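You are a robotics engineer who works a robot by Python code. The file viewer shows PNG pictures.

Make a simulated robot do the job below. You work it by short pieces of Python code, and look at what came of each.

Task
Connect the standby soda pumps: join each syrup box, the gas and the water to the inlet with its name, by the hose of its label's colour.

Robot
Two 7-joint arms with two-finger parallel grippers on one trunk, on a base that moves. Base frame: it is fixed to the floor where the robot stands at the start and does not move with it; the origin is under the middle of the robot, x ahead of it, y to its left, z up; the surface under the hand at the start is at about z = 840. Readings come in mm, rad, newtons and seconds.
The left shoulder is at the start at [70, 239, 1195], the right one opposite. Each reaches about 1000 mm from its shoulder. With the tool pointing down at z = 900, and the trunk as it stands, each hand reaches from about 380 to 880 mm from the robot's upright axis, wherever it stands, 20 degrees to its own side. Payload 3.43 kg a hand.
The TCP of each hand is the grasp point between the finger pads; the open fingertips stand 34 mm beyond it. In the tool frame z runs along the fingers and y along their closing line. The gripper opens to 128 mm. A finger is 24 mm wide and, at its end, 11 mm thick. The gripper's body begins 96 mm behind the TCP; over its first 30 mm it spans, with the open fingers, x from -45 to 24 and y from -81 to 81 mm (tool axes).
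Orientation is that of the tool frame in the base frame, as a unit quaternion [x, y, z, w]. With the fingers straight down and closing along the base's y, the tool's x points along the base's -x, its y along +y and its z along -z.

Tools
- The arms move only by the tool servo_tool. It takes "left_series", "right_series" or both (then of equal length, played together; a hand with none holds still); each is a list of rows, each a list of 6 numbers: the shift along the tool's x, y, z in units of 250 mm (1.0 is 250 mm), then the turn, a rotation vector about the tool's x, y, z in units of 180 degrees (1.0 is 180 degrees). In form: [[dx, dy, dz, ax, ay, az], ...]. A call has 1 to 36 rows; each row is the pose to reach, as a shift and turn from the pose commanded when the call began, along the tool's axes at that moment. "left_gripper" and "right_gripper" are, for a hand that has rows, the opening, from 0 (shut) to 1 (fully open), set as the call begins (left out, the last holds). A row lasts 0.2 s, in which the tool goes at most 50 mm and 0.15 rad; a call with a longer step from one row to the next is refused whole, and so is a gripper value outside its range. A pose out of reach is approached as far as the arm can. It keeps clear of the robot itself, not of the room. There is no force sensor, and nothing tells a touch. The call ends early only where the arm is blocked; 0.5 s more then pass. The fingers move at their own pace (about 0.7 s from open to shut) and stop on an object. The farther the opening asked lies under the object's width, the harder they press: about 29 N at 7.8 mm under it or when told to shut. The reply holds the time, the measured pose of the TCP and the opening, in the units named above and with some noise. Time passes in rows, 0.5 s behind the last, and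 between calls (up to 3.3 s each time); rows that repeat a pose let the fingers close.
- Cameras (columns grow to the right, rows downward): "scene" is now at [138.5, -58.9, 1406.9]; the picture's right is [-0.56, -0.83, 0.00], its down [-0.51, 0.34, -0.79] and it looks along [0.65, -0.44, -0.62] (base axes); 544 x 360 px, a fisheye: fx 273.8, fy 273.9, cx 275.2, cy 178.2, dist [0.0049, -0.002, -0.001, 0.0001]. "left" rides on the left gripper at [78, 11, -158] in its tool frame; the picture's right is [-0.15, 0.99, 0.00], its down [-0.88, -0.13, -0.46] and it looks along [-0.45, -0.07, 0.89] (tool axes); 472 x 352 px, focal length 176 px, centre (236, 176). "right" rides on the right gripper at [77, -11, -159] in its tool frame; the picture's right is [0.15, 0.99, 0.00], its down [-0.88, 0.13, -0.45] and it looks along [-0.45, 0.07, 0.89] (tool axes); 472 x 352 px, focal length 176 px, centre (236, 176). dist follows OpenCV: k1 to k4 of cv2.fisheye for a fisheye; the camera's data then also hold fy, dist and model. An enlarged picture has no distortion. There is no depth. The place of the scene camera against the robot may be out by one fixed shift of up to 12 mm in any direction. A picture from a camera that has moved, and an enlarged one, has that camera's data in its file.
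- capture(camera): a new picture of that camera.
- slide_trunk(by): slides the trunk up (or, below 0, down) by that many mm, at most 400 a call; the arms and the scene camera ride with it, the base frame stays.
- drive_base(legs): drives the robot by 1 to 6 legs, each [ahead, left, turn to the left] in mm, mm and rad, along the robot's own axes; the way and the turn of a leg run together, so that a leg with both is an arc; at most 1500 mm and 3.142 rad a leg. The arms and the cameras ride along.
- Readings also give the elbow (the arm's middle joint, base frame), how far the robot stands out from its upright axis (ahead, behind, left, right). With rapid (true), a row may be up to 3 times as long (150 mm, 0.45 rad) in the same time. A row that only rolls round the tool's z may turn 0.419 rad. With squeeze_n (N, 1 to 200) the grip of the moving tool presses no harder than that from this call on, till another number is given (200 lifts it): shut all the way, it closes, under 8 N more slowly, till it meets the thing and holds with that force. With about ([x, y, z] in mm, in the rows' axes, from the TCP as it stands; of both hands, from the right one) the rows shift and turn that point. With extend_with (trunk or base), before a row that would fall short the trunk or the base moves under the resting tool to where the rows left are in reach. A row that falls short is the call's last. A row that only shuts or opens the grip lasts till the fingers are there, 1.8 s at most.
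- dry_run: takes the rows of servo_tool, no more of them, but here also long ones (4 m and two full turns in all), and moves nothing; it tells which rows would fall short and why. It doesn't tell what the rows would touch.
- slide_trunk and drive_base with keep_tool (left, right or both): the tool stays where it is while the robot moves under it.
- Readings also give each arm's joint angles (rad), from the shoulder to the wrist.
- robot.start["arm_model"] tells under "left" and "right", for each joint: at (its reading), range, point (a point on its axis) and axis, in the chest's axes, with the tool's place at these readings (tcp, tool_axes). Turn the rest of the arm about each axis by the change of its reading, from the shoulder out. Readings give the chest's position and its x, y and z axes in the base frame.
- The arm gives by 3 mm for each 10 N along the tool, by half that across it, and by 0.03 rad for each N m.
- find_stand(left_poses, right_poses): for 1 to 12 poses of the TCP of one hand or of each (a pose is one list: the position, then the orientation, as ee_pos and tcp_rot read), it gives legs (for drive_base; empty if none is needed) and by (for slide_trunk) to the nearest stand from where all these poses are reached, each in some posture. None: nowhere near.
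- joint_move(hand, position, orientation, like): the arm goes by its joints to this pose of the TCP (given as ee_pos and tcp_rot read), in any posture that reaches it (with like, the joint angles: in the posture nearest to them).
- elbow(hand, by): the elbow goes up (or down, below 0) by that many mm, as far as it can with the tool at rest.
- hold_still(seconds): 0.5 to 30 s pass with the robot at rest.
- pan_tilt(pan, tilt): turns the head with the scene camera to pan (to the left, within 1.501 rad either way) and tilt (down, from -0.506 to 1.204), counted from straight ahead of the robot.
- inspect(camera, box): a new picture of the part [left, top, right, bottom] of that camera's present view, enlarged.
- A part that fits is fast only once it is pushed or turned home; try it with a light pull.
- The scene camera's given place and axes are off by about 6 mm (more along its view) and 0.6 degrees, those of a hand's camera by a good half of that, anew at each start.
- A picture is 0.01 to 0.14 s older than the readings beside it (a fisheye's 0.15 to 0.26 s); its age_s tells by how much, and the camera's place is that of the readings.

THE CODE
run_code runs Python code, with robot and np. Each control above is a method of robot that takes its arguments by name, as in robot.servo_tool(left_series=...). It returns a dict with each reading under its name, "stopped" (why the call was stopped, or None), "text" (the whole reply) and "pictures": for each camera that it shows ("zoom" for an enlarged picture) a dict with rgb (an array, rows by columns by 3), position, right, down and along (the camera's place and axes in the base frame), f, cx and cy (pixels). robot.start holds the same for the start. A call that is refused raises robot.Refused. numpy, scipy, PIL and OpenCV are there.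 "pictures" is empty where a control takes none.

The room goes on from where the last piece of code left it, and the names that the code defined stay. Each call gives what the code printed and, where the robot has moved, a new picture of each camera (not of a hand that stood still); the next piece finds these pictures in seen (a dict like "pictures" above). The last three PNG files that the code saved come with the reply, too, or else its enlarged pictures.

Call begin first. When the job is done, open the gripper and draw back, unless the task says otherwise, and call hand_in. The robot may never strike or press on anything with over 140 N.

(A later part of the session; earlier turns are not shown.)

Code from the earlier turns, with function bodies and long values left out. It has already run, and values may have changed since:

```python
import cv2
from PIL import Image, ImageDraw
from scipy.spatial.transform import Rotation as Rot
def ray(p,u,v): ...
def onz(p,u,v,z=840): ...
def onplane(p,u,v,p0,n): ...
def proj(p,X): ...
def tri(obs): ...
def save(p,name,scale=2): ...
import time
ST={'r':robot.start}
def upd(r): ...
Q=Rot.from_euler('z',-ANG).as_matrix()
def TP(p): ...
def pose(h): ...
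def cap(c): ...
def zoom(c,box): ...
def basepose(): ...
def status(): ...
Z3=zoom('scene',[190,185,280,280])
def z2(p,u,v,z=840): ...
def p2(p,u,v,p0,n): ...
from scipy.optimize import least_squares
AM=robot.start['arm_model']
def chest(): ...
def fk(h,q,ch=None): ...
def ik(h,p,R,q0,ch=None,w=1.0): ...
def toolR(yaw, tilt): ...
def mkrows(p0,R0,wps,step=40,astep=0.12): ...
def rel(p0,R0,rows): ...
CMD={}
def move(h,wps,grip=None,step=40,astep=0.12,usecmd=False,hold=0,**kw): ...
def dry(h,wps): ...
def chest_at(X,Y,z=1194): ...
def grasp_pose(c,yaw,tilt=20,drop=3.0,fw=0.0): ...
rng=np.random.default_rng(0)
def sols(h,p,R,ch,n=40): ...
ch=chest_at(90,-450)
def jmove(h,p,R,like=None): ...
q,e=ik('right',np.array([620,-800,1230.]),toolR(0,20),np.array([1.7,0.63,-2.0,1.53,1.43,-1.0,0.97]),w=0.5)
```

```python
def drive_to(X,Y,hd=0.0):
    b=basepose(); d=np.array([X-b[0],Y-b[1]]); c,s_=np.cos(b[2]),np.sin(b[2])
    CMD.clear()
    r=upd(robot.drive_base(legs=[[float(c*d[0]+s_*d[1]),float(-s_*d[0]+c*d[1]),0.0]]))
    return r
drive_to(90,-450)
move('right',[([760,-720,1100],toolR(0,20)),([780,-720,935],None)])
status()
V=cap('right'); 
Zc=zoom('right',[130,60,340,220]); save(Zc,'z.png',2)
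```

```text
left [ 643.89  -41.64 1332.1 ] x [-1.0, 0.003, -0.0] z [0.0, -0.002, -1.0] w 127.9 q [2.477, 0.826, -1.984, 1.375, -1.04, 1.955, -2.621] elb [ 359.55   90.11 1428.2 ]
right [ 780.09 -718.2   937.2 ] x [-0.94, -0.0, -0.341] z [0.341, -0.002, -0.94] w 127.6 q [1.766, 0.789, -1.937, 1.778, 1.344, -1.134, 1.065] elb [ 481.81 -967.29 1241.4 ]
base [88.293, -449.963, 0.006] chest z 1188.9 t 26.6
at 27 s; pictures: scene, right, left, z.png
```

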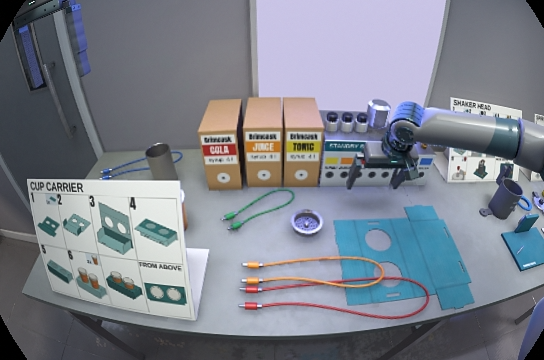

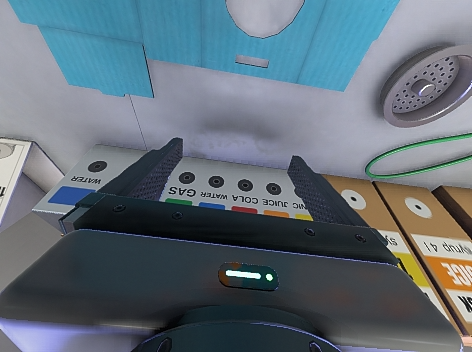

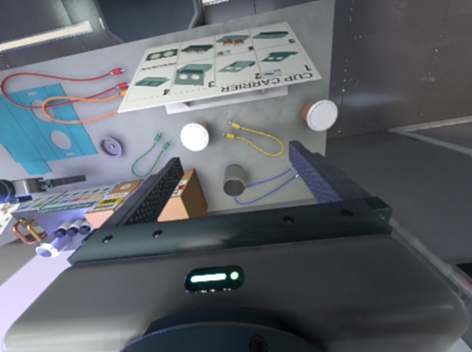

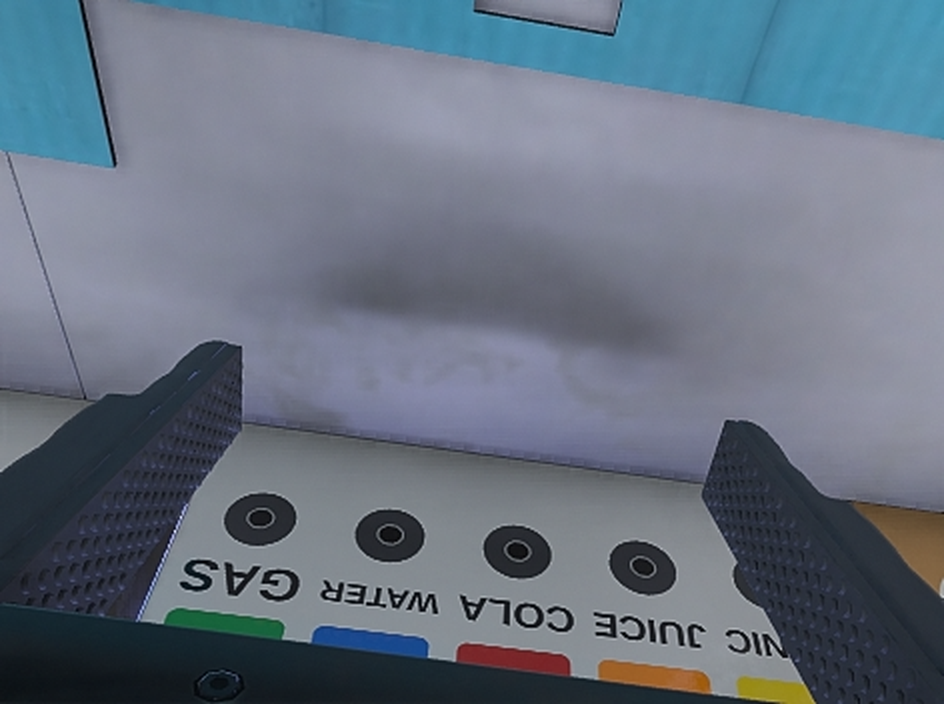

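```python
SOCK=dict(cola_b=[843.4,-294.9,888],juice_b=[857.5,-412.7,888],tonic_b=[859.5,-521.8,888],tonic=[862,-606.2,887],juice=[862,-651,887],cola=[862,-696,887],water=[862,-740.5,887],gas=[862,-785,887],gas_s=[864,-856.7,887],water_s=[864.8,-916.2,887])
SOCK={k:np.array(v,float) for k,v in SOCK.items()}
def projN(p,X):
    X=X-p['position']; z=X@p['along']
    return np.stack([p['cx']+p['f']*(X@p['right'])/z,p['cy']+p.get('fy',p['f'])*(X@p['down'])/z],-1)
def rectify(p,o,e1,e2,half,res=0.1):
    if np.isscalar(half): half=(half,half)
    a=np.arange(-half[0],half[0]+1e-6,res);b=np.arange(-half[1],half[1]+1e-6,res)
    X=np.array(o)+a[None,:,None]*np.array(e1)+b[:,None,None]*np.array(e2)
    uv=projN(p,X).astype(np.float32)
    return cv2.remap(np.asarray(p['rgb']).astype(np.uint8),uv[...,0]-PO,uv[...,1]-PO,cv2.INTER_CUBIC)
PO=0.5  # pixel (i,j) centre is at (i+.5,j+.5)
def zoom_at(c,V,X,w=80):
    u,v=proj(V,X); H,W=V['rgb'].shape[:2]; h=w*H/W if c!='scene' else w
    l=np.clip(u-w/2,0,W-w);t=np.clip(v-h/2,0,H-h)
    return zoom(c,[l,t,l+w,t+h])
def find_sock(Z,name,c0=None):
    c=np.array(SOCK[name] if c0 is None else c0,float); box=name.endswith('_b'); rad=20 if box else 12
    e1=np.array([0,-1.,0]);e2=np.array([0,0,-1.]);half=rad+12;res=.2
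    im=rectify(Z,c,e1,e2,half,res).astype(float)
    g=cv2.GaussianBlur(im[...,2] if box else im.mean(2),(0,0),1.5)
    n=g.shape[0];yy,xx=np.mgrid[:n,:n]
    k=int((rad+3)/res);ky,kx=np.mgrid[-k:k+1,-k:k+1];rr=np.hypot(kx,ky)*res
    K=((rr<rad)&(rr>rad-3))*1.;K/=K.sum();K2=((rr>rad)&(rr<rad+3))*1.;K-=K2/K2.sum()
    if not box:K=-K
    sc=cv2.matchTemplate(g.astype(np.float32),K.astype(np.float32),cv2.TM_CCORR)
    iy,ix=np.unravel_index(sc.argmax(),sc.shape);cx,cy=ix+k,iy+k
    from scipy.ndimage import map_coordinates
    P=[]
    for t in np.linspace(0,2*np.pi,72,endpoint=False):
        r_=np.arange(rad-3,rad+3,.05)/res
        pr=map_coordinates(g,[cy+r_*np.sin(t),cx+r_*np.cos(t)],order=3 if False else 1,mode='nearest')
        d=np.gradient(pr)*(-1 if box else 1);d=np.clip(d-0.4*d.max(),0,None)
        if d.sum()<=0: continue
        rm=(d*r_).sum()/d.sum();P.append([cx+rm*np.cos(t),cy+rm*np.sin(t)])
    P=np.array(P)*res-half
    if len(P)<60: return None,9,0,im
    s_=least_squares(lambda x:np.hypot(P[:,0]-x[0],P[:,1]-x[1])-x[2],[cx*res-half,cy*res-half,rad])
    return c+s_.x[0]*e1+s_.x[1]*e2, np.sqrt(np.mean(s_.fun**2)), s_.x[2], im
OBS=[]
def observe(names=None,verbose=True):
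    V=cap('right'); tp=pose('right'); out=[]
    for n in (names or SOCK):
        u,v=proj(V,SOCK[n])
        if not(25<u<447 and 20<v<205): continue
        Z=zoom_at('right',V,SOCK[n]); X,rms,rad,im=find_sock(Z,n)
        if X is None or rms>0.3: continue
        o=Z['position'];C=np.array([Z['right'],Z['down'],Z['along']]).T
        d=C.T@(X-o)
        OBS.append(dict(n=n,o=o,C=C,d=d/np.linalg.norm(d),tp=tp,base=basepose()));out.append((n,X.round(1).tolist(),round(rms,2),round(rad,1)))
    if verbose: print(out)
t0=time.time();observe();print(time.time()-t0)
for p_,yaw,tilt in [([760,-830,935],0,20),([790,-860,950],0,45),([760,-800,940],35,25),([760,-760,940],-35,25),([760,-660,1000],0,10),([790,-640,950],0,45),([750,-560,960],0,25),([760,-560,960],35,30),([750,-480,980],-25,30),([750,-420,980],0,30),([740,-400,1000],35,30)]:
    r=move('right',[(p_,toolR(yaw,tilt))],hold=2)
    if r['stopped']: break
    observe()
status()
```

```text
[('juice', [862.0, -651.0, 881.5], np.float64(0.07), np.float64(12.3)), ('cola', [862.0, -696.5, 881.6], np.float64(0.07), np.float64(12.2)), ('water', [862.0, -741.9, 881.7], np.float64(0.07), np.float64(12.2)), ('gas', [862.0, -786.9, 881.8], np.float64(0.08), np.float64(12.1)), ('water_s', [864.8, -920.1, 879.7], np.float64(0.09), np.float64(12.1))]
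4.1007983684539795
[('water', [862.0, -742.7, 882.6], np.float64(0.06), np.float64(12.2)), ('gas', [862.0, -788.0, 882.8], np.float64(0.06), np.float64(12.1)), ('gas_s', [864.0, -860.1, 881.4], np.float64(0.06), np.float64(12.2)), ('water_s', [864.8, -920.4, 881.0], np.float64(0.07), np.float64(12.2))]
OFF by [-1.03 -1.34 -3.5 ] 0.42
time: 29.3
left_ee_pos: [622.6, -174.7, 1331.8]
left_tcp_rot: [0.105, 0.994, -0.001, 0.0]
left_gripper_width: 127.9
left_joint angles: [2.473, 0.827, -1.986, 1.377, -1.042, 1.951, -2.621]
left_elbow: [374.0, 11.2, 1428.0]
right_ee_pos: [594.6, -1005.4, 946.5]
right_tcp_rot: [0.098, 0.918, -0.042, 0.
[('tonic_b', [859.5, -523.0, 885.8], np.float64(0.2), np.float64(19.3)), ('tonic', [862.0, -606.1, 884.3], np.float64(0.11), np.float64(12.2)), ('juice', [862.0, -651.9, 884.2], np.float64(0.09), np.float64(12.1)), ('cola', [862.0, -697.2, 884.1], np.float64(0.08), np.float64(12.1)), ('gas', [862.0, -787.1, 884.0], np.float64(0.05), np.float64(12.0)), ('gas_s', [864.0, -858.0, 882.8], np.float64(0.05), np.float64(12.0)), ('water_s', [864.8, -917.3, 882.3], np.float64(0.05), np.float64(11.9))]
[('cola', [862.0, -695.6, 880.0], np.float64(0.1), np.float64(12.3)), ('water', [862.0, -741.4, 880.5], np.float64(0.09), np.float64(12.2)), ('gas', [862.0, -786.9, 880.9], np.float64(0.08), np.float64(12.2)), ('water_s', [864.8, -919.3, 880.0], np.float64(0.07), np.float64(12.2))]
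[('tonic', [862.0, -605.9, 883.2], np.float64(0.05), np.float64(12.2)), ('juice', [862.0, -651.6, 883.0], np.float64(0.05), np.float64(12.2)), ('water', [862.0, -741.8, 882.5], np.float64(0.05), np.float64(12.1)), ('gas', [862.0, -786.6, 882.3], np.float64(0.06), np.float64(12.0)), ('gas_s', [864.0, -859.2, 880.4], np.float64(0.07), np.float64(12.1))]
[('juice_b', [857.5, -408.1, 880.6], np.float64(0.21), np.float64(19.7)), ('juice', [862.0, -651.1, 875.6], np.float64(0.08), np.float64(12.4)), ('cola', [862.0, -697.1, 875.8], np.float64(0.08), np.float64(12.4)), ('water', [862.0, -742.9, 876.0], np.float64(0.1), np.float64(12.4))]
[('juice_b', [857.5, -413.5, 885.4], np.float64(0.15), np.float64(19.2)), ('tonic', [862.0, -606.8, 882.7], np.float64(0.06), np.float64(12.1)), ('juice', [862.0, -651.9, 882.6], np.float64(0.05), np.float64(12.1)), ('cola', [862.0, -696.6, 882.5], np.float64(0.05), np.float64(12.0)), ('gas', [862.0, -785.1, 882.4], np.float64(0.07), np.float64(11.9)), ('gas_s', [864.0, -856.9, 881.2], np.float64(0.09), np.float64(11.9)), ('water_s', [864.8, -916.1, 880.7], np.float64(0.11), np.float64(11.9))]
[('tonic_b', [859.5, -520.8, 880.7], np.float64(0.11), np.float64(19.4)), ('tonic', [862.0, -606.4, 878.8], np.float64(0.07), np.float64(12.3)), ('gas', [862.0, -786.8, 879.0], np.float64(0.1), np.float64(12.1)), ('gas_s', [864.0, -860.2, 877.6], np.float64(0.11), np.float64(12.1))]
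[('juice_b', [857.5, -410.0, 879.6], np.float64(0.19), np.float64(19.6)), ('tonic_b', [859.5, -520.9, 879.3], np.float64(0.14), np.float64(19.5)), ('juice', [862.0, -652.4, 878.8], np.float64(0.07), np.float64(12.3)), ('cola', [862.0, -697.9, 879.4], np.float64(0.07), np.float64(12.3)), ('water', [862.0, -743.2, 880.0], np.float64(0.08), np.float64(12.2))]
[('cola_b', [843.4, -292.7, 882.9], np.float64(0.3), np.float64(19.5)), ('tonic_b', [859.5, -522.7, 879.6], np.float64(0.11), np.float64(19.3)), ('tonic', [862.0, -609.1, 877.5], np.float64(0.08), np.float64(12.2)), ('juice', [862.0, -654.3, 877.4], np.float64(0.09), np.float64(12.1))]
[('juice_b', [857.5, -411.6, 880.4], np.float64(0.12), np.float64(19.3)), ('tonic', [862.0, -608.7, 877.3], np.float64(0.1), np.float64(12.2)), ('juice', [862.0, -653.9, 877.4], np.float64(0.1), np.float64(12.2)), ('cola', [862.0, -698.6, 877.5], np.float64(0.12), np.float64(12.1)), ('water', [862.0, -743.1, 877.7], np.float64(0.12), np.float64(12.1))]
[('juice_b', [857.5, -409.9, 878.5], np.float64(0.17), np.float64(19.5)), ('tonic_b', [859.5, -521.2, 878.2], np.float64(0.17), np.float64(19.5)), ('tonic', [862.0, -607.7, 877.0], np.float64(0.1), np.float64(12.3))]
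left [ 644.06  -40.48 1331.1 ] x [-1.0, 0.003, -0.0] z [0.0, -0.002, -1.0] w 127.9 q [2.475, 0.826, -1.984, 1.377, -1.042, 1.953, -2.621] elb [ 359.43   88.24 1427.5 ]
right [ 738.91 -400.26 1001.8 ] x [-0.707, -0.498, -0.502] z [0.411, 0.289, -0.865] w 127.6 q [1.784, 0.332, -1.801, 1.826, 1.272, -1.047, 1.012] elb [ 569.45 -793.81 1270.  ]
base [88.293, -449.963, 0.006] chest z 1188.6 t 47.2
at 47 s; pictures: scene, right, 139_zoom.png, 140_zoom.png, 141_zoom.png
```

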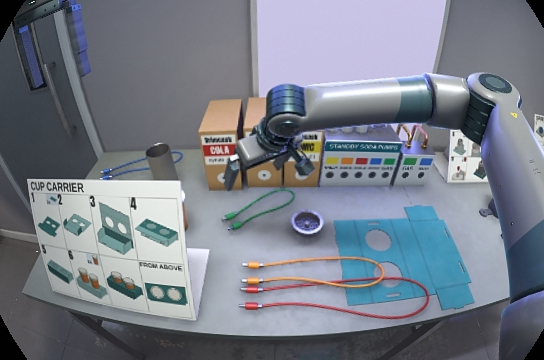

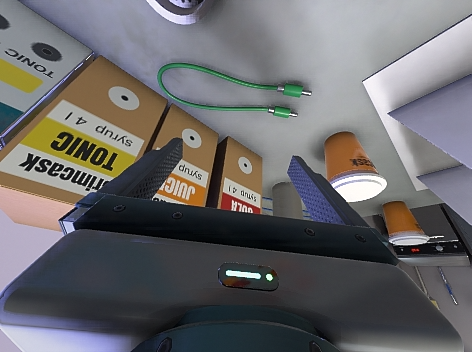

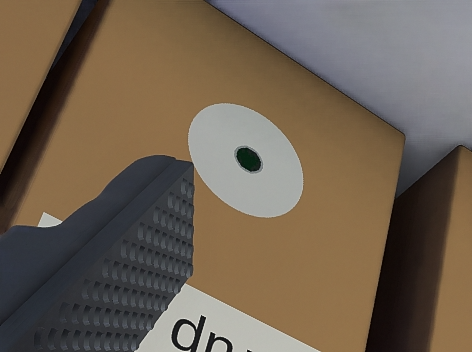

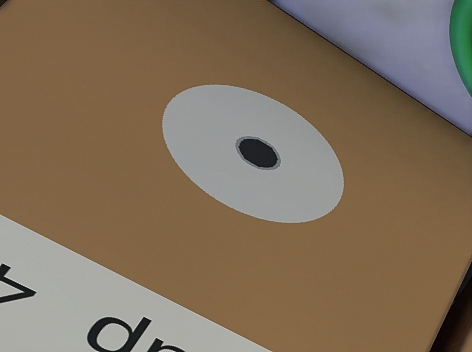

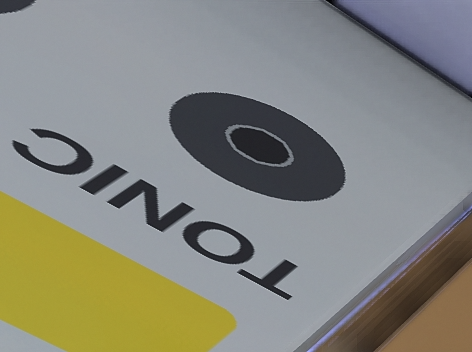

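```python
names=list(SOCK)
def bundle(OBS):
    def f(x):
        dt=x[:3];dR=Rot.from_rotvec(x[3:6]).as_matrix();P=x[6:].reshape(-1,3);res=[]
        for o in OBS:
            X=P[names.index(o['n'])]; oo=o['o']+o['C']@dt; d=o['C']@dR@o['d']
            res.append(np.cross(X-oo,d))
        return np.r_[np.concatenate(res),dt*0.05,x[3:6]*25,0.01*(P-P0).ravel()]
    P0=np.array([SOCK[n] for n in names])
    s_=least_squares(f,np.r_[np.zeros(6),P0.ravel()])
    r_=s_.fun[:3*len(OBS)].reshape(-1,3)
    cov=np.linalg.inv(s_.jac.T@s_.jac)*np.mean(r_**2)*1.5
    return s_.x,r_,np.sqrt(np.diag(cov))
x,r_,sd=bundle(OBS)
print('dt',x[:3],sd[:3],'dR deg',np.degrees(x[3:6]),np.degrees(sd[3:6]))
for n,P,s_ in zip(names,x[6:].reshape(-1,3),sd[6:].reshape(-1,3)): print(n,P,s_,sum(o['n']==n for o in OBS))
print(np.linalg.norm(r_,axis=1).round(2))
for o in OBS[::6]:
    p,R=o['tp'];print(R.T@(o['o']-p),np.degrees(Rot.from_matrix(R.T@o['C']).as_rotvec()))
```

```text
dt [ 0.06  2.74 -4.4 ] [0.39 0.74 0.29] dR deg [-0.62 -0.21 -0.58] [0.09 0.06 0.03]
cola_b [ 842.2  -293.51  887.52] [29.73 17.1  24.78] 1
juice_b [ 856.46 -411.96  888.78] [0.51 0.45 0.62] 5
tonic_b [ 858.25 -522.09  888.59] [0.43 0.36 0.64] 5
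tonic [ 859.59 -607.09  888.92] [0.38 0.32 0.58] 7
juice [ 859.94 -652.44  889.24] [0.35 0.32 0.58] 8
cola [ 860.76 -697.41  889.25] [0.35 0.34 0.59] 7
water [ 861.75 -742.42  889.23] [0.38 0.33 0.63] 7
gas [ 863.01 -787.34  888.95] [0.39 0.34 0.61] 7
gas_s [ 864.37 -859.5   888.84] [0.52 0.42 0.64] 5
water_s [ 865.41 -919.54  888.98] [0.58 0.43 0.69] 5
[0.92 0.85 0.71 0.59 0.55 0.76 0.82 1.02 1.22 0.19 0.33 0.47 0.44 0.63 0.89 1.08 0.22 0.36 0.49 0.57 0.36 0.38 0.39 0.28 0.33 0.58 0.44 0.49 0.65 0.99 0.74
 0.43 0.26 0.19 0.09 0.18 0.63 0.51 0.15 0.06 0.6  0.37 0.57 0.63 0.73 0.   0.92 0.88 0.61 0.45 0.3  0.26 0.25 0.18 0.73 0.69 0.81]
[  76.98  -13.28 -158.06] [-22.47 -19.27  79.96]
[  77.73  -11.14 -158.65] [-22.3  -19.38  79.99]
[  76.25  -10.89 -158.36] [-22.37 -18.97  79.95]
[  77.16  -10.97 -157.87] [-22.38 -19.22  79.79]
[  78.64  -10.12 -159.8 ] [-22.28 -19.25  80.02]
[  78.13  -11.71 -157.28] [-22.4  -19.2   79.96]
[  78.44   -9.65 -157.27] [-22.41 -19.28  80.04]
[  78.75  -10.88 -157.48] [-22.38 -19.39  79.81]
[  79.57  -10.83 -158.61] [-22.41 -19.46  79.85]
[  76.94  -10.8  -157.57] [-22.35 -19.3   79.93]
at 47 s; pictures: none, as the robot has not moved
```

```python
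CAL={'right':(x[:3].copy(),Rot.from_rotvec(x[3:6]).as_matrix())}
for n,P in zip(names,x[6:].reshape(-1,3)):
    if n!='cola_b': SOCK[n]=P.copy()
SOCK['cola_b']=np.array([842,-294,889.])
def cal(p,c='right'):
    if c not in CAL: return p
    dt,dR=CAL[c];C=np.array([p['right'],p['down'],p['along']]).T;q=dict(p)
    q['position']=p['position']+C@dt;C2=C@dR
    q['right'],q['down'],q['along']=C2.T;return q
for i in range(6):
    r=robot.capture(camera='right');upd(r);V=TP(r['pictures']['right']);p,R=pose('right')
    print(r['time'],p,V['position'],(V['along']*100),R.T@(V['position']-p))
    if i==2: upd(robot.hold_still(seconds=1))
```

```text
Traceback (most recent call last):
  File "code15", line 12, in <module>
    r=robot.capture(camera='right');upd(r);V=TP(r['pictures']['right']);p,R=pose('right')
                                                                            ~~~~^^^^^^^^^
  File "code6", line 9, in pose
    r=ST['r']; return Q@np.array(r[h+'_ee_pos'],float), Q@Rot.from_quat(r[h+'_tcp_rot']).as_matrix()
                                 ~^^^^^^^^^^^^^
KeyError: 'right_ee_pos'
at 47 s; pictures: none, as the robot has not moved
```

```python
print(r.keys(), r['text'])
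for i in range(6):
    r=upd(robot.hold_still(seconds=0.5));V=cap('right');V2=cap('right');p,R=pose('right')
    print(r['time'],p,V['position'],V2['position'],(V['along']*100),R.T@(V['position']-p),R[:,2]*100)
print(CMD['right'][0],CMD['right'][1][:,2]*100)
```

```text
dict_keys(['stopped', 'text', 'taken', 'pictures']) taken
47.7 [ 738.71 -400.3  1001.6 ] [ 625.9  -493.03 1099.2 ] [ 625.9  -493.03 1099.2 ] [ 64.62  53.66 -54.26] [  76.89  -10.93 -157.55] [ 41.12  28.86 -86.46]
48.2 [ 738.83 -400.38 1001.6 ] [ 625.9  -493.03 1099.2 ] [ 625.9  -493.03 1099.2 ] [ 64.63  53.65 -54.26] [  76.94  -10.8  -157.57] [ 41.12  28.86 -86.46]
48.7 [ 738.83 -400.38 1001.7 ] [ 625.9  -493.03 1099.3 ] [ 625.9  -493.03 1099.3 ] [ 64.64  53.65 -54.26] [  76.94  -10.8  -157.57] [ 41.12  28.86 -86.46]
49.2 [ 738.81 -400.28 1001.7 ] [ 625.9  -493.03 1099.3 ] [ 625.9  -493.03 1099.3 ] [ 64.64  53.65 -54.26] [  76.97  -10.89 -157.59] [ 41.12  28.86 -86.46]
49.8 [ 738.81 -400.28 1001.7 ] [ 625.9  -493.03 1099.3 ] [ 625.9  -493.03 1099.3 ] [ 64.64  53.65 -54.26] [  76.97  -10.89 -157.59] [ 41.12  28.86 -86.46]
50.3 [ 738.81 -400.28 1001.7 ] [ 625.9  -493.03 1099.3 ] [ 625.9  -493.03 1099.3 ] [ 64.64  53.65 -54.26] [  76.97  -10.89 -157.59] [ 41.12  28.86 -86.46]
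[ 740. -400. 1000.] [ 40.96  28.68 -86.6 ]
at 50 s; pictures: scene
```

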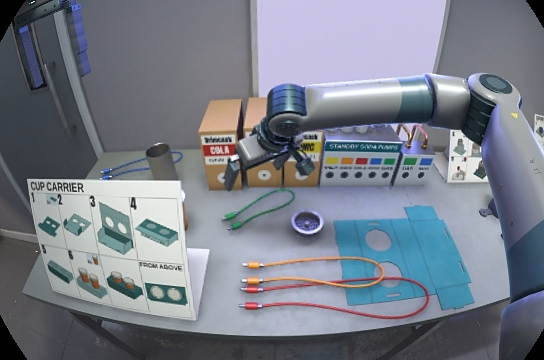

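```python
def settle(t=0.6): return upd(robot.hold_still(seconds=t))
OBS1=list(OBS);OBS.clear()
def observe(names=None,verbose=False):
    V=cap('right'); tp=pose('right'); out=[]
    for n in (names or SOCK):
        u,v=proj(cal(V),SOCK[n])
        if not(25<u<447 and 20<v<205): continue
        Z=zoom_at('right',cal(V),SOCK[n]); X,rms,rad,im=find_sock(cal(Z),n)
        if X is None or rms>0.3: continue
        Zc=cal(Z);d=np.array([Zc['right'],Zc['down'],Zc['along']])@(X-Zc['position'])
        o=Z['position'];C=np.array([Z['right'],Z['down'],Z['along']]).T
        OBS.append(dict(n=n,o=o,C=C,d=d/np.linalg.norm(d),tp=tp,base=basepose()));out.append((n,X.round(1).tolist(),float(round(rms,2)),float(round(rad,1))))
    if verbose: print(out)
    return out
observe()
for p_,yaw,tilt in [([760,-380,990],25,15),([770,-430,930],0,20),([760,-520,940],-25,25),([780,-540,930],0,20),([720,-600,1040],0,0),([790,-640,930],0,20),([790,-680,930],0,45),([760,-660,940],40,25),([760,-760,940],-40,25),([790,-760,930],0,20),([760,-800,940],40,25),([790,-860,950],0,45),([790,-880,930],0,20),([720,-850,1040],0,0),([700,-800,940],0,30)]:
    r=move('right',[(p_,toolR(yaw,tilt))],usecmd=True);
    if r['stopped']: break
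    settle(1.0)
    observe()
x,r_,sd=bundle(OBS)
print('dt',x[:3],sd[:3],'dR deg',np.degrees(x[3:6]),np.degrees(sd[3:6]))
for n,P,s_ in zip(names,x[6:].reshape(-1,3),sd[6:].reshape(-1,3)): print(n,P,s_,sum(o['n']==n for o in OBS))
print(np.linalg.norm(r_,axis=1).round(2))
for o in OBS[::6]:
    p,R=o['tp'];print(R.T@(o['o']-p))
status(); save(cap('right'),'v.png',1)
```

```text
OFF by [-3.16 -1.48  0.2 ] 0.17
time: 54.1
left_ee_pos: [621.8, -172.4, 1331.1]
left_tcp_rot: [0.105, 0.994, -0.001, 0.0]
left_gripper_width: 127.9
left_joint angles: [2.475, 0.826, -1.984, 1.379, -1.04, 1.953, -2.62]
left_elbow: [367.5, 9.0, 1428.1]
right_ee_pos: [661.5, -580.2, 930.2]
right_tcp_rot: [0.103, 0.979, -0.017, 0.173]
OFF by [-0.14 -3.03 -0.7 ] 0.59
time: 66.2
left_ee_pos: [622.0, -174.1, 1331.3]
left_tcp_rot: [0.105, 0.994, -0.001, 0.0]
left_gripper_width: 127.9
left_joint angles: [2.477, 0.822, -1.984, 1.367, -1.04, 1.958, -2.625]
left_elbow: [369.1, 10.3, 1430.3]
right_ee_pos: [632.2, -831.1, 929.3]
right_tcp_rot: [0.098, 0.919, -0.035, 0.38
OFF by [-2.4  -2.33 -0.3 ] 0.16
time: 70.0
left_ee_pos: [621.8, -174.4, 1331.4]
left_tcp_rot: [0.105, 0.994, -0.001, 0.0]
left_gripper_width: 127.9
left_joint angles: [2.477, 0.824, -1.984, 1.372, -1.04, 1.957, -2.623]
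left_elbow: [371.4, 10.8, 1427.5]
right_ee_pos: [604.9, -804.2, 939.7]
right_tcp_rot: [-0.238, 0.947, 0.053, 0.21
OFF by [-1.8  -2.52 -0.1 ] 0.56
time: 82.6
left_ee_pos: [621.6, -173.7, 1332.2]
left_tcp_rot: [0.105, 0.994, -0.001, 0.0]
left_gripper_width: 127.9
left_joint angles: [2.478, 0.817, -1.983, 1.358, -1.04, 1.963, -2.628]
left_elbow: [368.0, 6.9, 1423.6]
right_ee_pos: [593.6, -1006.4, 949.9]
right_tcp_rot: [0.095, 0.919, -0.035, 0.38
dt [-0.07  1.11 -3.82] [0.37 0.65 0.27] dR deg [-0.9  -0.16 -0.56] [0.08 0.05 0.03]
cola_b [ 842. -294.  889.] [48. 48. 48.] 0
juice_b [ 856.17 -411.46  888.96] [0.62 0.51 0.65] 4
tonic_b [ 857.77 -522.02  889.07] [0.39 0.34 0.54] 8
tonic [ 859.46 -606.78  888.94] [0.36 0.33 0.55] 9
juice [ 859.95 -651.83  889.07] [0.33 0.34 0.51] 9
cola [ 861.02 -696.91  888.79] [0.32 0.36 0.49] 9
water [ 861.72 -742.12  889.01] [0.41 0.35 0.51] 8
gas [ 862.67 -787.04  889.  ] [0.41 0.34 0.54] 8
gas_s [ 864.26 -859.08  888.69] [0.42 0.37 0.51] 8
water_s [ 865.27 -919.19  888.36] [0.45 0.39 0.56] 7
[0.41 1.17 1.42 0.95 0.58 0.44 0.64 0.57 0.28 0.36 0.32 0.48 0.79 1.02 0.77 0.85 0.85 1.04 0.97 0.97 1.26 1.04 0.27 0.63 0.71 0.86 0.86 1.13 0.37 0.36 0.45
 0.26 0.46 0.33 0.03 0.46 0.5  0.27 0.33 0.31 0.35 0.63 0.66 0.97 0.76 0.79 0.64 0.46 0.64 0.79 0.66 0.66 0.6  0.67 0.37 0.5  0.45 0.27 0.35 0.85 0.54 0.22
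 0.84 0.69 0.66 0.79 0.55 0.38 0.41 0.51]
[  76.97  -10.89 -157.59]
[  76.45  -10.66 -158.66]
[  77.09  -10.9  -159.1 ]
[  77.93  -11.18 -157.66]
[  76.57   -9.46 -157.27]
[  77.48   -8.82 -159.39]
[  74.75  -10.69 -158.22]
[  78.69  -12.22 -159.07]
[  77.46   -9.95 -157.6 ]
[  76.66   -9.11 -158.39]
[  77.76  -11.38 -159.24]
[  78.49  -12.37 -158.01]
left [ 644.11  -41.7  1332.  ] x [-1.0, 0.003, -0.0] z [0.0, -0.002, -1.0] w 127.9 q [2.477, 0.819, -1.984, 1.361, -1.04, 1.962, -2.628] elb [ 358.68   82.57 1423.6 ]
right [ 698.24 -798.79  941.2 ] x [-0.865, 0.005, -0.503] z [0.503, 0.003, -0.865] w 127.6 q [1.915, 1.096, -2.128, 2.14, 1.052, -1.035, 1.223] elb [  374.58 -1052.1   1241.4 ]
base [88.293, -449.963, 0.006] chest z 1185.2 t 91.0
at 91 s; pictures: scene, right, v.png
```

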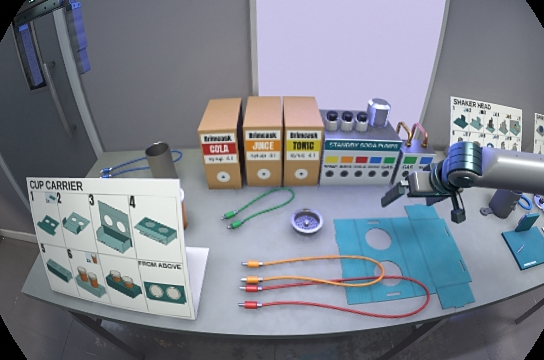

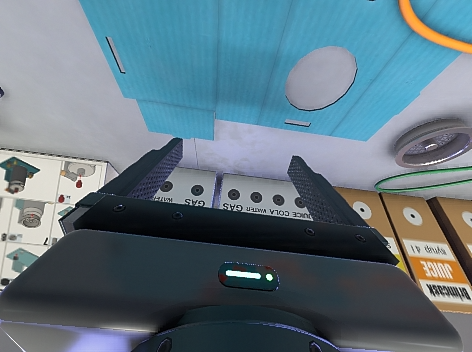

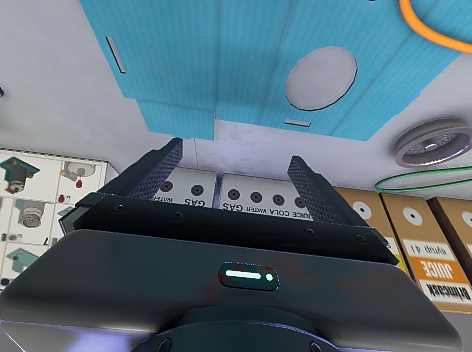

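```python
x,r_,sd=bundle(OBS+OBS1)
print('dt',x[:3],sd[:3],'dR deg',np.degrees(x[3:6]),np.sqrt(np.mean(r_**2)*3))
CAL['right']=(x[:3].copy(),Rot.from_rotvec(x[3:6]).as_matrix())
for n,P in zip(names,x[6:].reshape(-1,3)):
    if n!='cola_b': SOCK[n]=P.copy()
print(SOCK)
def grid(im,half,res,tick=10,lab=None):
    if np.isscalar(half): half=(half,half)
    I=Image.fromarray(im);d=ImageDraw.Draw(I)
    for k,ax in ((0,'x'),(1,'y')):
        for t in np.arange(-(half[k]//tick)*tick,half[k]+1e-6,tick):
            c=(t+half[k])/res
            if k==0: d.line([(c,0),(c,8)],fill=(255,0,255));d.text((c+2,8),'%g'%t,fill=(255,0,255))
            else: d.line([(0,c),(8,c)],fill=(255,0,255));d.text((10,c-4),'%g'%t,fill=(255,0,255))
    for a in np.arange(-(half[0]//tick)*tick,half[0]+1e-6,tick):
        for b in np.arange(-(half[1]//tick)*tick,half[1]+1e-6,tick):
            u,v=(a+half[0])/res,(b+half[1])/res; d.line([(u-2,v),(u+2,v)],fill=(255,0,255));d.line([(u,v-2),(u,v+2)],fill=(255,0,255))
    return I
V=cal(cap('right'))
Z=cal(zoom_at('right',V,SOCK['gas']+[0,0,-20],80))
grid(rectify(Z,SOCK['gas']+[0,0,-20],[0,-1,0],[0,0,-1],40,0.1),40,0.1,5).save('g.png')
Z=cal(zoom('right',[140,120,220,180]));save(Z,'f1.png',2);F1=Z
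Z=cal(zoom('right',[260,135,340,195]));save(Z,'f2.png',2);F2=Z
```

```text
dt [ 0.    1.85 -4.17] [0.28 0.48 0.19] dR deg [-0.8  -0.2  -0.56] 0.6808366575713274
{'cola_b': array([ 842., -294.,  889.]), 'juice_b': array([ 856.47, -411.75,  889.03]), 'tonic_b': array([ 857.96, -522.12,  889.11]), 'tonic': array([ 859.58, -606.98,  889.1 ]), 'juice': array([ 859.97, -652.17,  889.33]), 'cola': array([ 860.96, -697.18,  889.13]), 'water': array([ 861.81, -742.29,  889.23]), 'gas': array([ 862.88, -787.24,  889.13]), 'gas_s': array([ 864.31, -859.33,  888.92]), 'water_s': array([ 865.24, -919.38,  888.86])}
at 91 s; pictures: g.png, f1.png, f2.png
```

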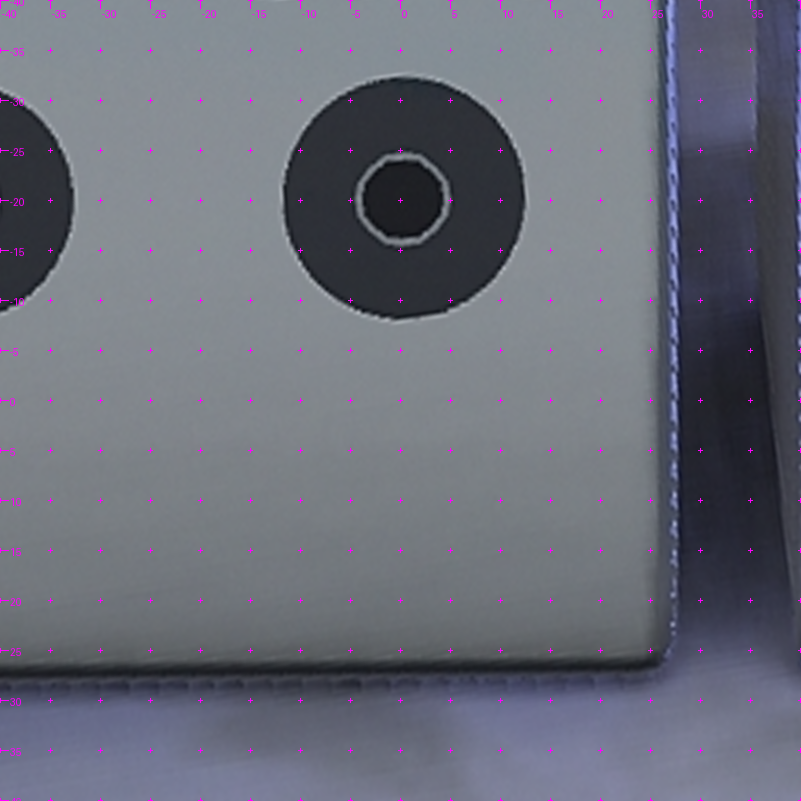

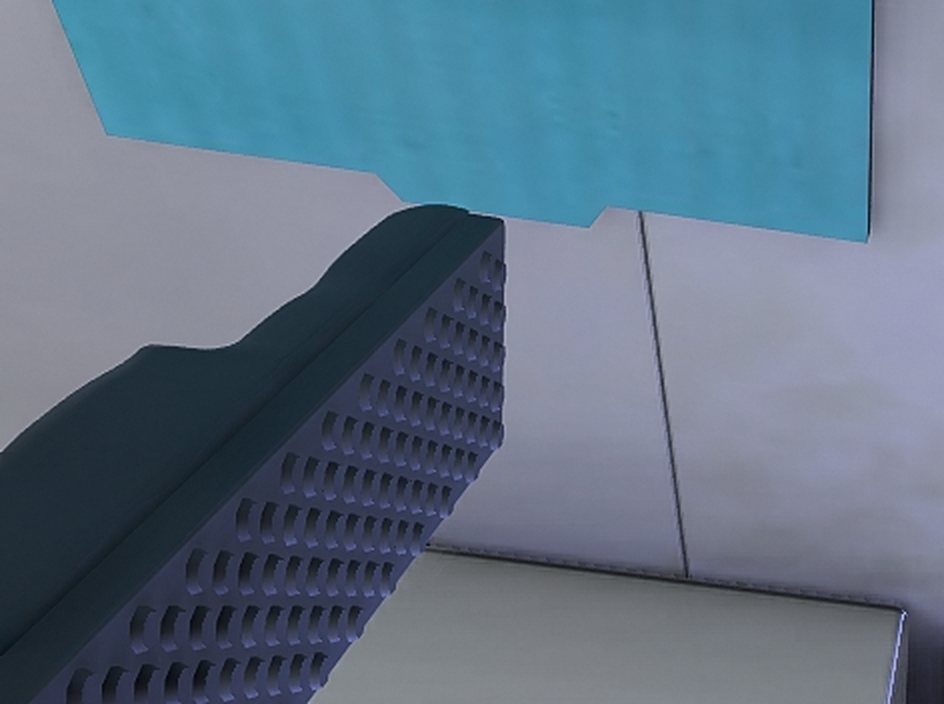

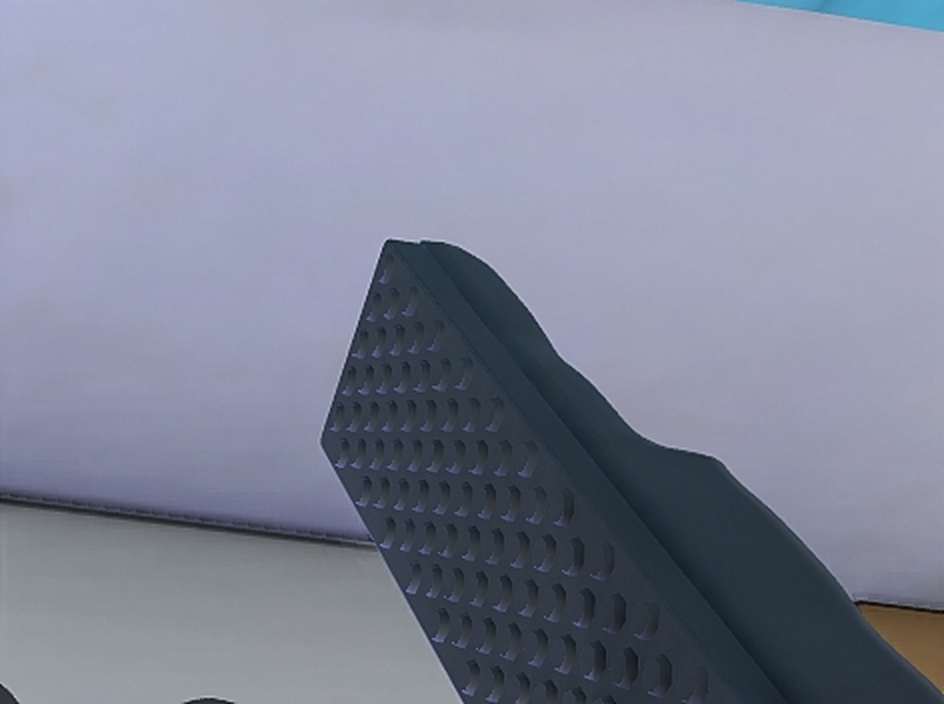

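```python
TZ=841.3
CAMT=np.mean([o['tp'][1].T@(o['o']-o['tp'][0]) for o in OBS+OBS1],0)
CAMR=Rot.from_matrix([o['tp'][1].T@o['C'] for o in OBS+OBS1]).mean().as_matrix()
print(CAMT)
def intool(Zc):
    # calibrated right camera, expressed in the tool frame
    dt,dR=CAL['right'];q=dict(Zc);q['position']=CAMT+CAMR@dt;q['right'],q['down'],q['along']=(CAMR@dR).T;return q
for Z,y,pts in ((F1,-63.8,[(503,219),(503,443)]),(F2,63.8,[(388,240),(322,440)])):
    for u,v in pts: print(onplane(intool(Z),u/2,v/2,[0,y,0],np.array([0,1.,0])))
p,R=grasp_pose([698,-345,850],118)
print(p)
print(dry('right',[([700,-600,1060],toolR(50,20)),(p+[0,0,110],R),(p,R)]))
move('right',[([700,-600,1060],toolR(50,20)),(p+[0,0,110],R)],grip=50);settle()
status()
def ccap(): return cal(cap('right'))
def topview(c,half=45,w=90,name='t.png',z=None,yaw=0,cam='right',res=0.1):
    V=cal(cap(cam),cam);Z=cal(zoom_at(cam,V,c,w),cam)
    a=np.array([np.cos(np.radians(yaw)),np.sin(np.radians(yaw)),0]);b=np.array([a[1],-a[0],0])
    im=rectify(Z,c,b,-a,half,res); grid(im,half,res,10).save(name); return Z,im
Z,im=topview(np.array([714,-335,850.]),50,110)
```

```text
[  77.53  -10.73 -158.37]
[ 12.11 -63.8   34.95]
[-12.12 -63.8   36.16]
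[14.5  63.8  27.69]
[-7.79 63.8  27.82]
[ 703.46 -355.27  878.95]
every row is in reach
left [ 645.48  -41.41 1330.7 ] x [-1.0, 0.001, -0.0] z [0.0, -0.002, -1.0] w 127.9 q [2.48, 0.819, -1.983, 1.363, -1.038, 1.962, -2.625] elb [ 360.72   85.04 1423.8 ]
right [ 701.92 -357.05  987.4 ] x [0.446, -0.829, -0.338] z [-0.162, 0.297, -0.941] w 49.8 q [1.717, 0.178, -1.728, 1.393, 2.009, -1.248, -0.923] elb [ 583.92 -729.04 1244.3 ]
base [88.293, -449.963, 0.006] chest z 1184.9 t 95.8
at 96 s; pictures: scene, right, t.png
```

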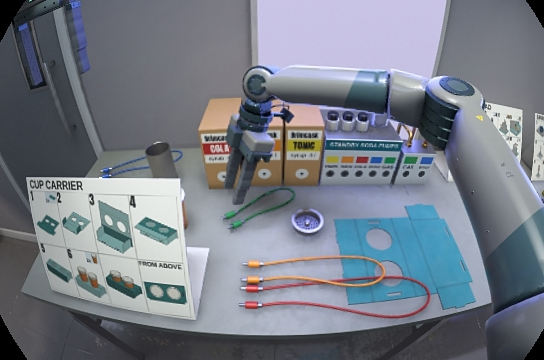

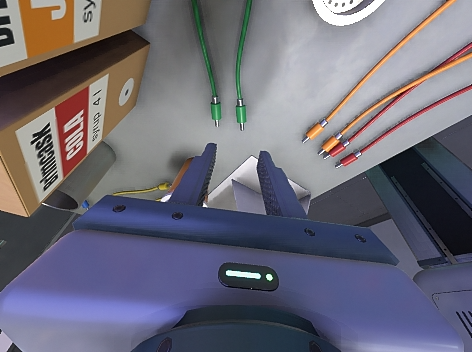

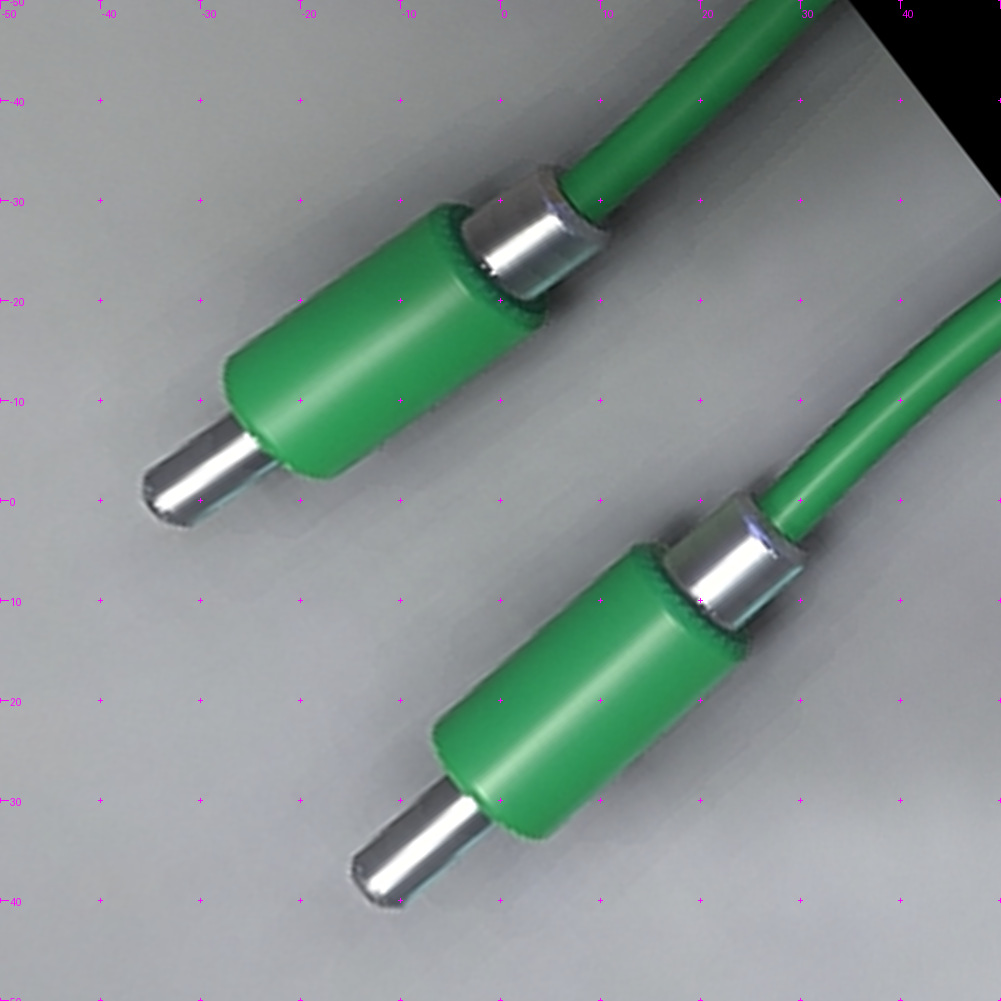

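```python
G1=Z
def rpt(Zc,c,u,v,yaw=0):
    # a point (u right, v down, in mm) of a top view about c -> pixel in Zc
    a=np.array([np.cos(np.radians(yaw)),np.sin(np.radians(yaw)),0]);b=np.array([a[1],-a[0],0])
    return (Zc,*projN(Zc,np.array(c)+u*b-v*a))
c0=np.array([714,-335,850.])
print(tri([rpt(G1,c0,-12,37.5),(Z3,245/2,225/2)]),tri([rpt(G1,c0,27,3.5),(Z3,411/2,168/2)]))
print(tri([rpt(G1,c0,-33,-0.5),(Z3,192/2,143/2)]),tri([rpt(G1,c0,7.5,-30),(Z3,359/2,82/2)]))
move('right',[([700,-350,960],toolR(40,15))],usecmd=True);settle()
G2,im=topview(c0,50,110,'t2.png')
move('right',[([660,-390,960],toolR(80,20))],usecmd=True);settle()
G3,im=topview(c0,50,110,'t3.png')
print(G1['position'],G2['position'],G3['position'])
```

```text
(array([ 678.97, -326.46,  856.75]), array([0.08, 0.08])) (array([ 709.93, -362.43,  847.46]), array([1.31, 1.31]))
(array([ 714.87, -303.37,  851.68]), array([0.3, 0.3])) (array([ 743.7 , -342.63,  847.73]), array([1.06, 1.06]))
[ 773.4  -462.48 1115.4 ] [ 617.49 -435.34 1095.93] [ 648.69 -520.39 1085.1 ]
at 102 s; pictures: scene, right, t2.png, t3.png
```

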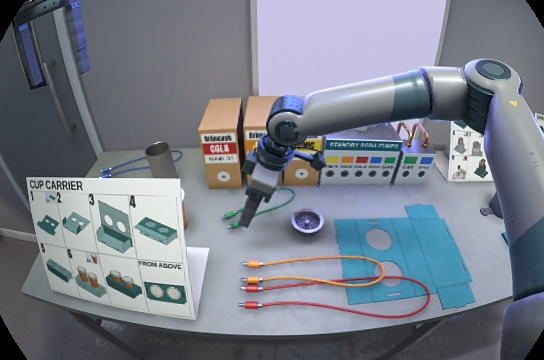

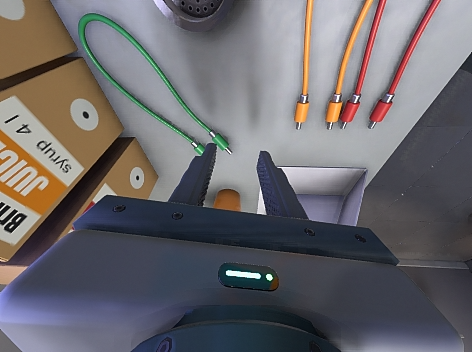

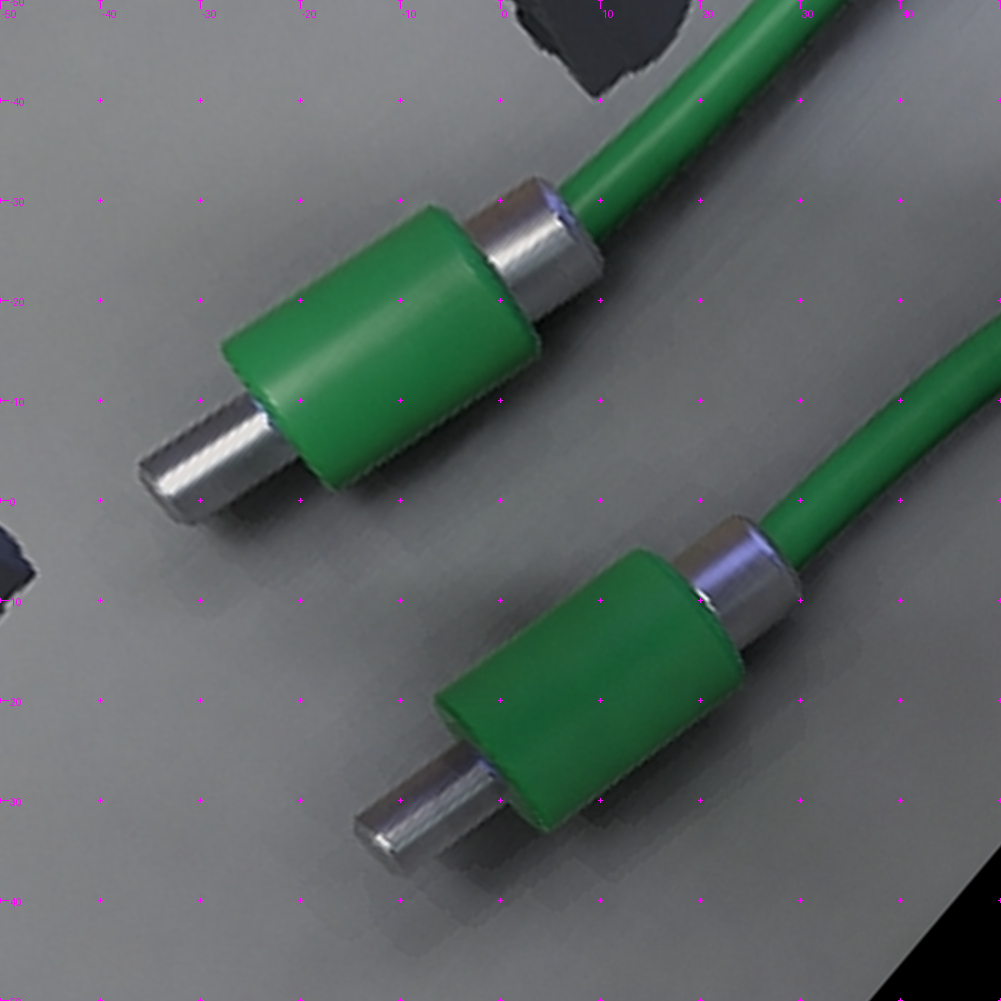

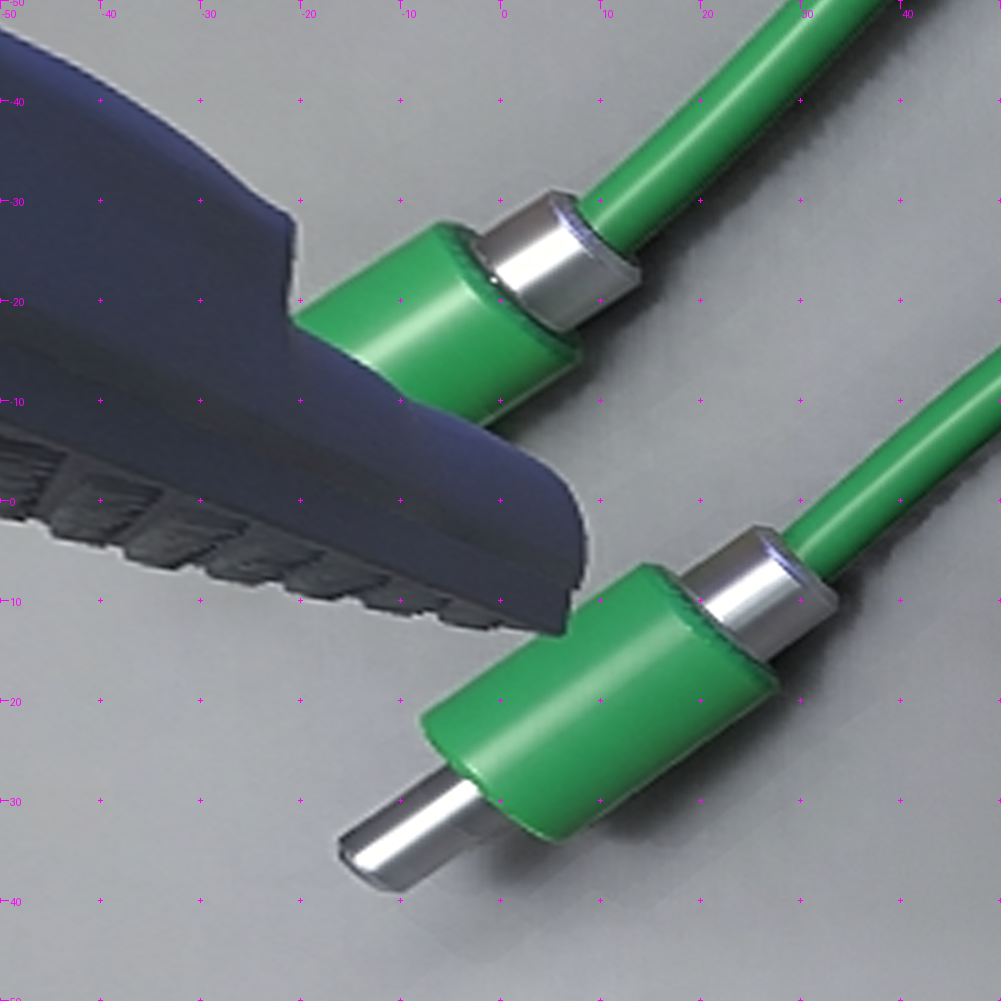

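```python
T=tri([rpt(G1,c0,-12.3,38),rpt(G2,c0,-12.5,34.2),rpt(G3,c0,-13.3,36.3)]);F=tri([rpt(G1,c0,27,2.8),rpt(G2,c0,27,5.5),rpt(G3,c0,30,6.5)])
print(T,F,np.linalg.norm(T[0]-F[0]))
from scipy.spatial import ConvexHull
from scipy.ndimage import map_coordinates
DIM=dict(rb=7.5,lb=26.,rs=3.25,ls=14.,rf=5.,lf=10.)
def axis(yaw,pit): 
    y,p=np.radians([yaw,pit]);return np.array([np.cos(y)*np.cos(p),np.sin(y)*np.cos(p),np.sin(p)])
def cyl(c,a,s0,s1,r,n=48):
    u=np.cross(a,[0.1,0.2,1.]);u/=np.linalg.norm(u);v=np.cross(a,u);t=np.linspace(0,2*np.pi,n,endpoint=False)
    ring=r*(np.cos(t)[:,None]*u+np.sin(t)[:,None]*v)
    return np.r_[c+a*s0+ring,c+a*s1+ring]
def plug_hulls(Z,c,a,D=None):
    D=D or DIM;h=D['lb']/2;out=[]
    for s0,s1,r in ((-h,h,D['rb']),(h,h+D['ls'],D['rs']),(-h-D['lf'],-h,D['rf'])):
        uv=projN(Z,cyl(c,a,s0,s1,r));out.append(uv[ConvexHull(uv).vertices])
    return out
def overlay(Z,polys,name=None,half=90,scale=4,ctr=None,pts=()):
    if ctr is None: ctr=np.concatenate(polys).mean(0)
    l,t=int(ctr[0]-half),int(ctr[1]-half)
    I=Image.fromarray(np.asarray(Z['rgb']).astype(np.uint8)).crop((l,t,l+2*half,t+2*half)).resize((2*half*scale,)*2,Image.BICUBIC);d=ImageDraw.Draw(I)
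    for P in polys:
        P=(np.asarray(P)-[l,t])*scale;d.line([tuple(p) for p in np.r_[P,P[:1]]],fill=(255,0,255))
    for p in pts:
        u,v=(np.asarray(p)-[l,t])*scale;d.line([(u-6,v),(u+6,v)],fill=(0,255,255));d.line([(u,v-6),(u,v+6)],fill=(0,255,255))
    if name: I.save(name)
    return I
def hcat(ims,name):
    W=sum(i.width for i in ims);H=max(i.height for i in ims);o=Image.new('RGB',(W,H));x0=0
    for i in ims:o.paste(i,(x0,0));x0+=i.width
    o.save(name)
a=(T[0]-F[0]);a/=np.linalg.norm(a);c=F[0]+a*23
print(c,np.degrees(np.arctan2(a[1],a[0])),np.degrees(np.arcsin(a[2])))
hcat([overlay(Z,plug_hulls(Z,c,a),half=80,scale=3) for Z in (G1,G2,G3)],'o.png')
```

```text
(array([ 677.8 , -325.16,  854.78]), array([0.07, 0.83, 0.77])) (array([ 709.87, -360.22,  843.91]), array([0.5 , 0.82, 0.96])) 48.738401906279826
[ 694.74 -343.68  849.04] 132.44642987454864 12.879675535864074
at 102 s; pictures: o.png
```

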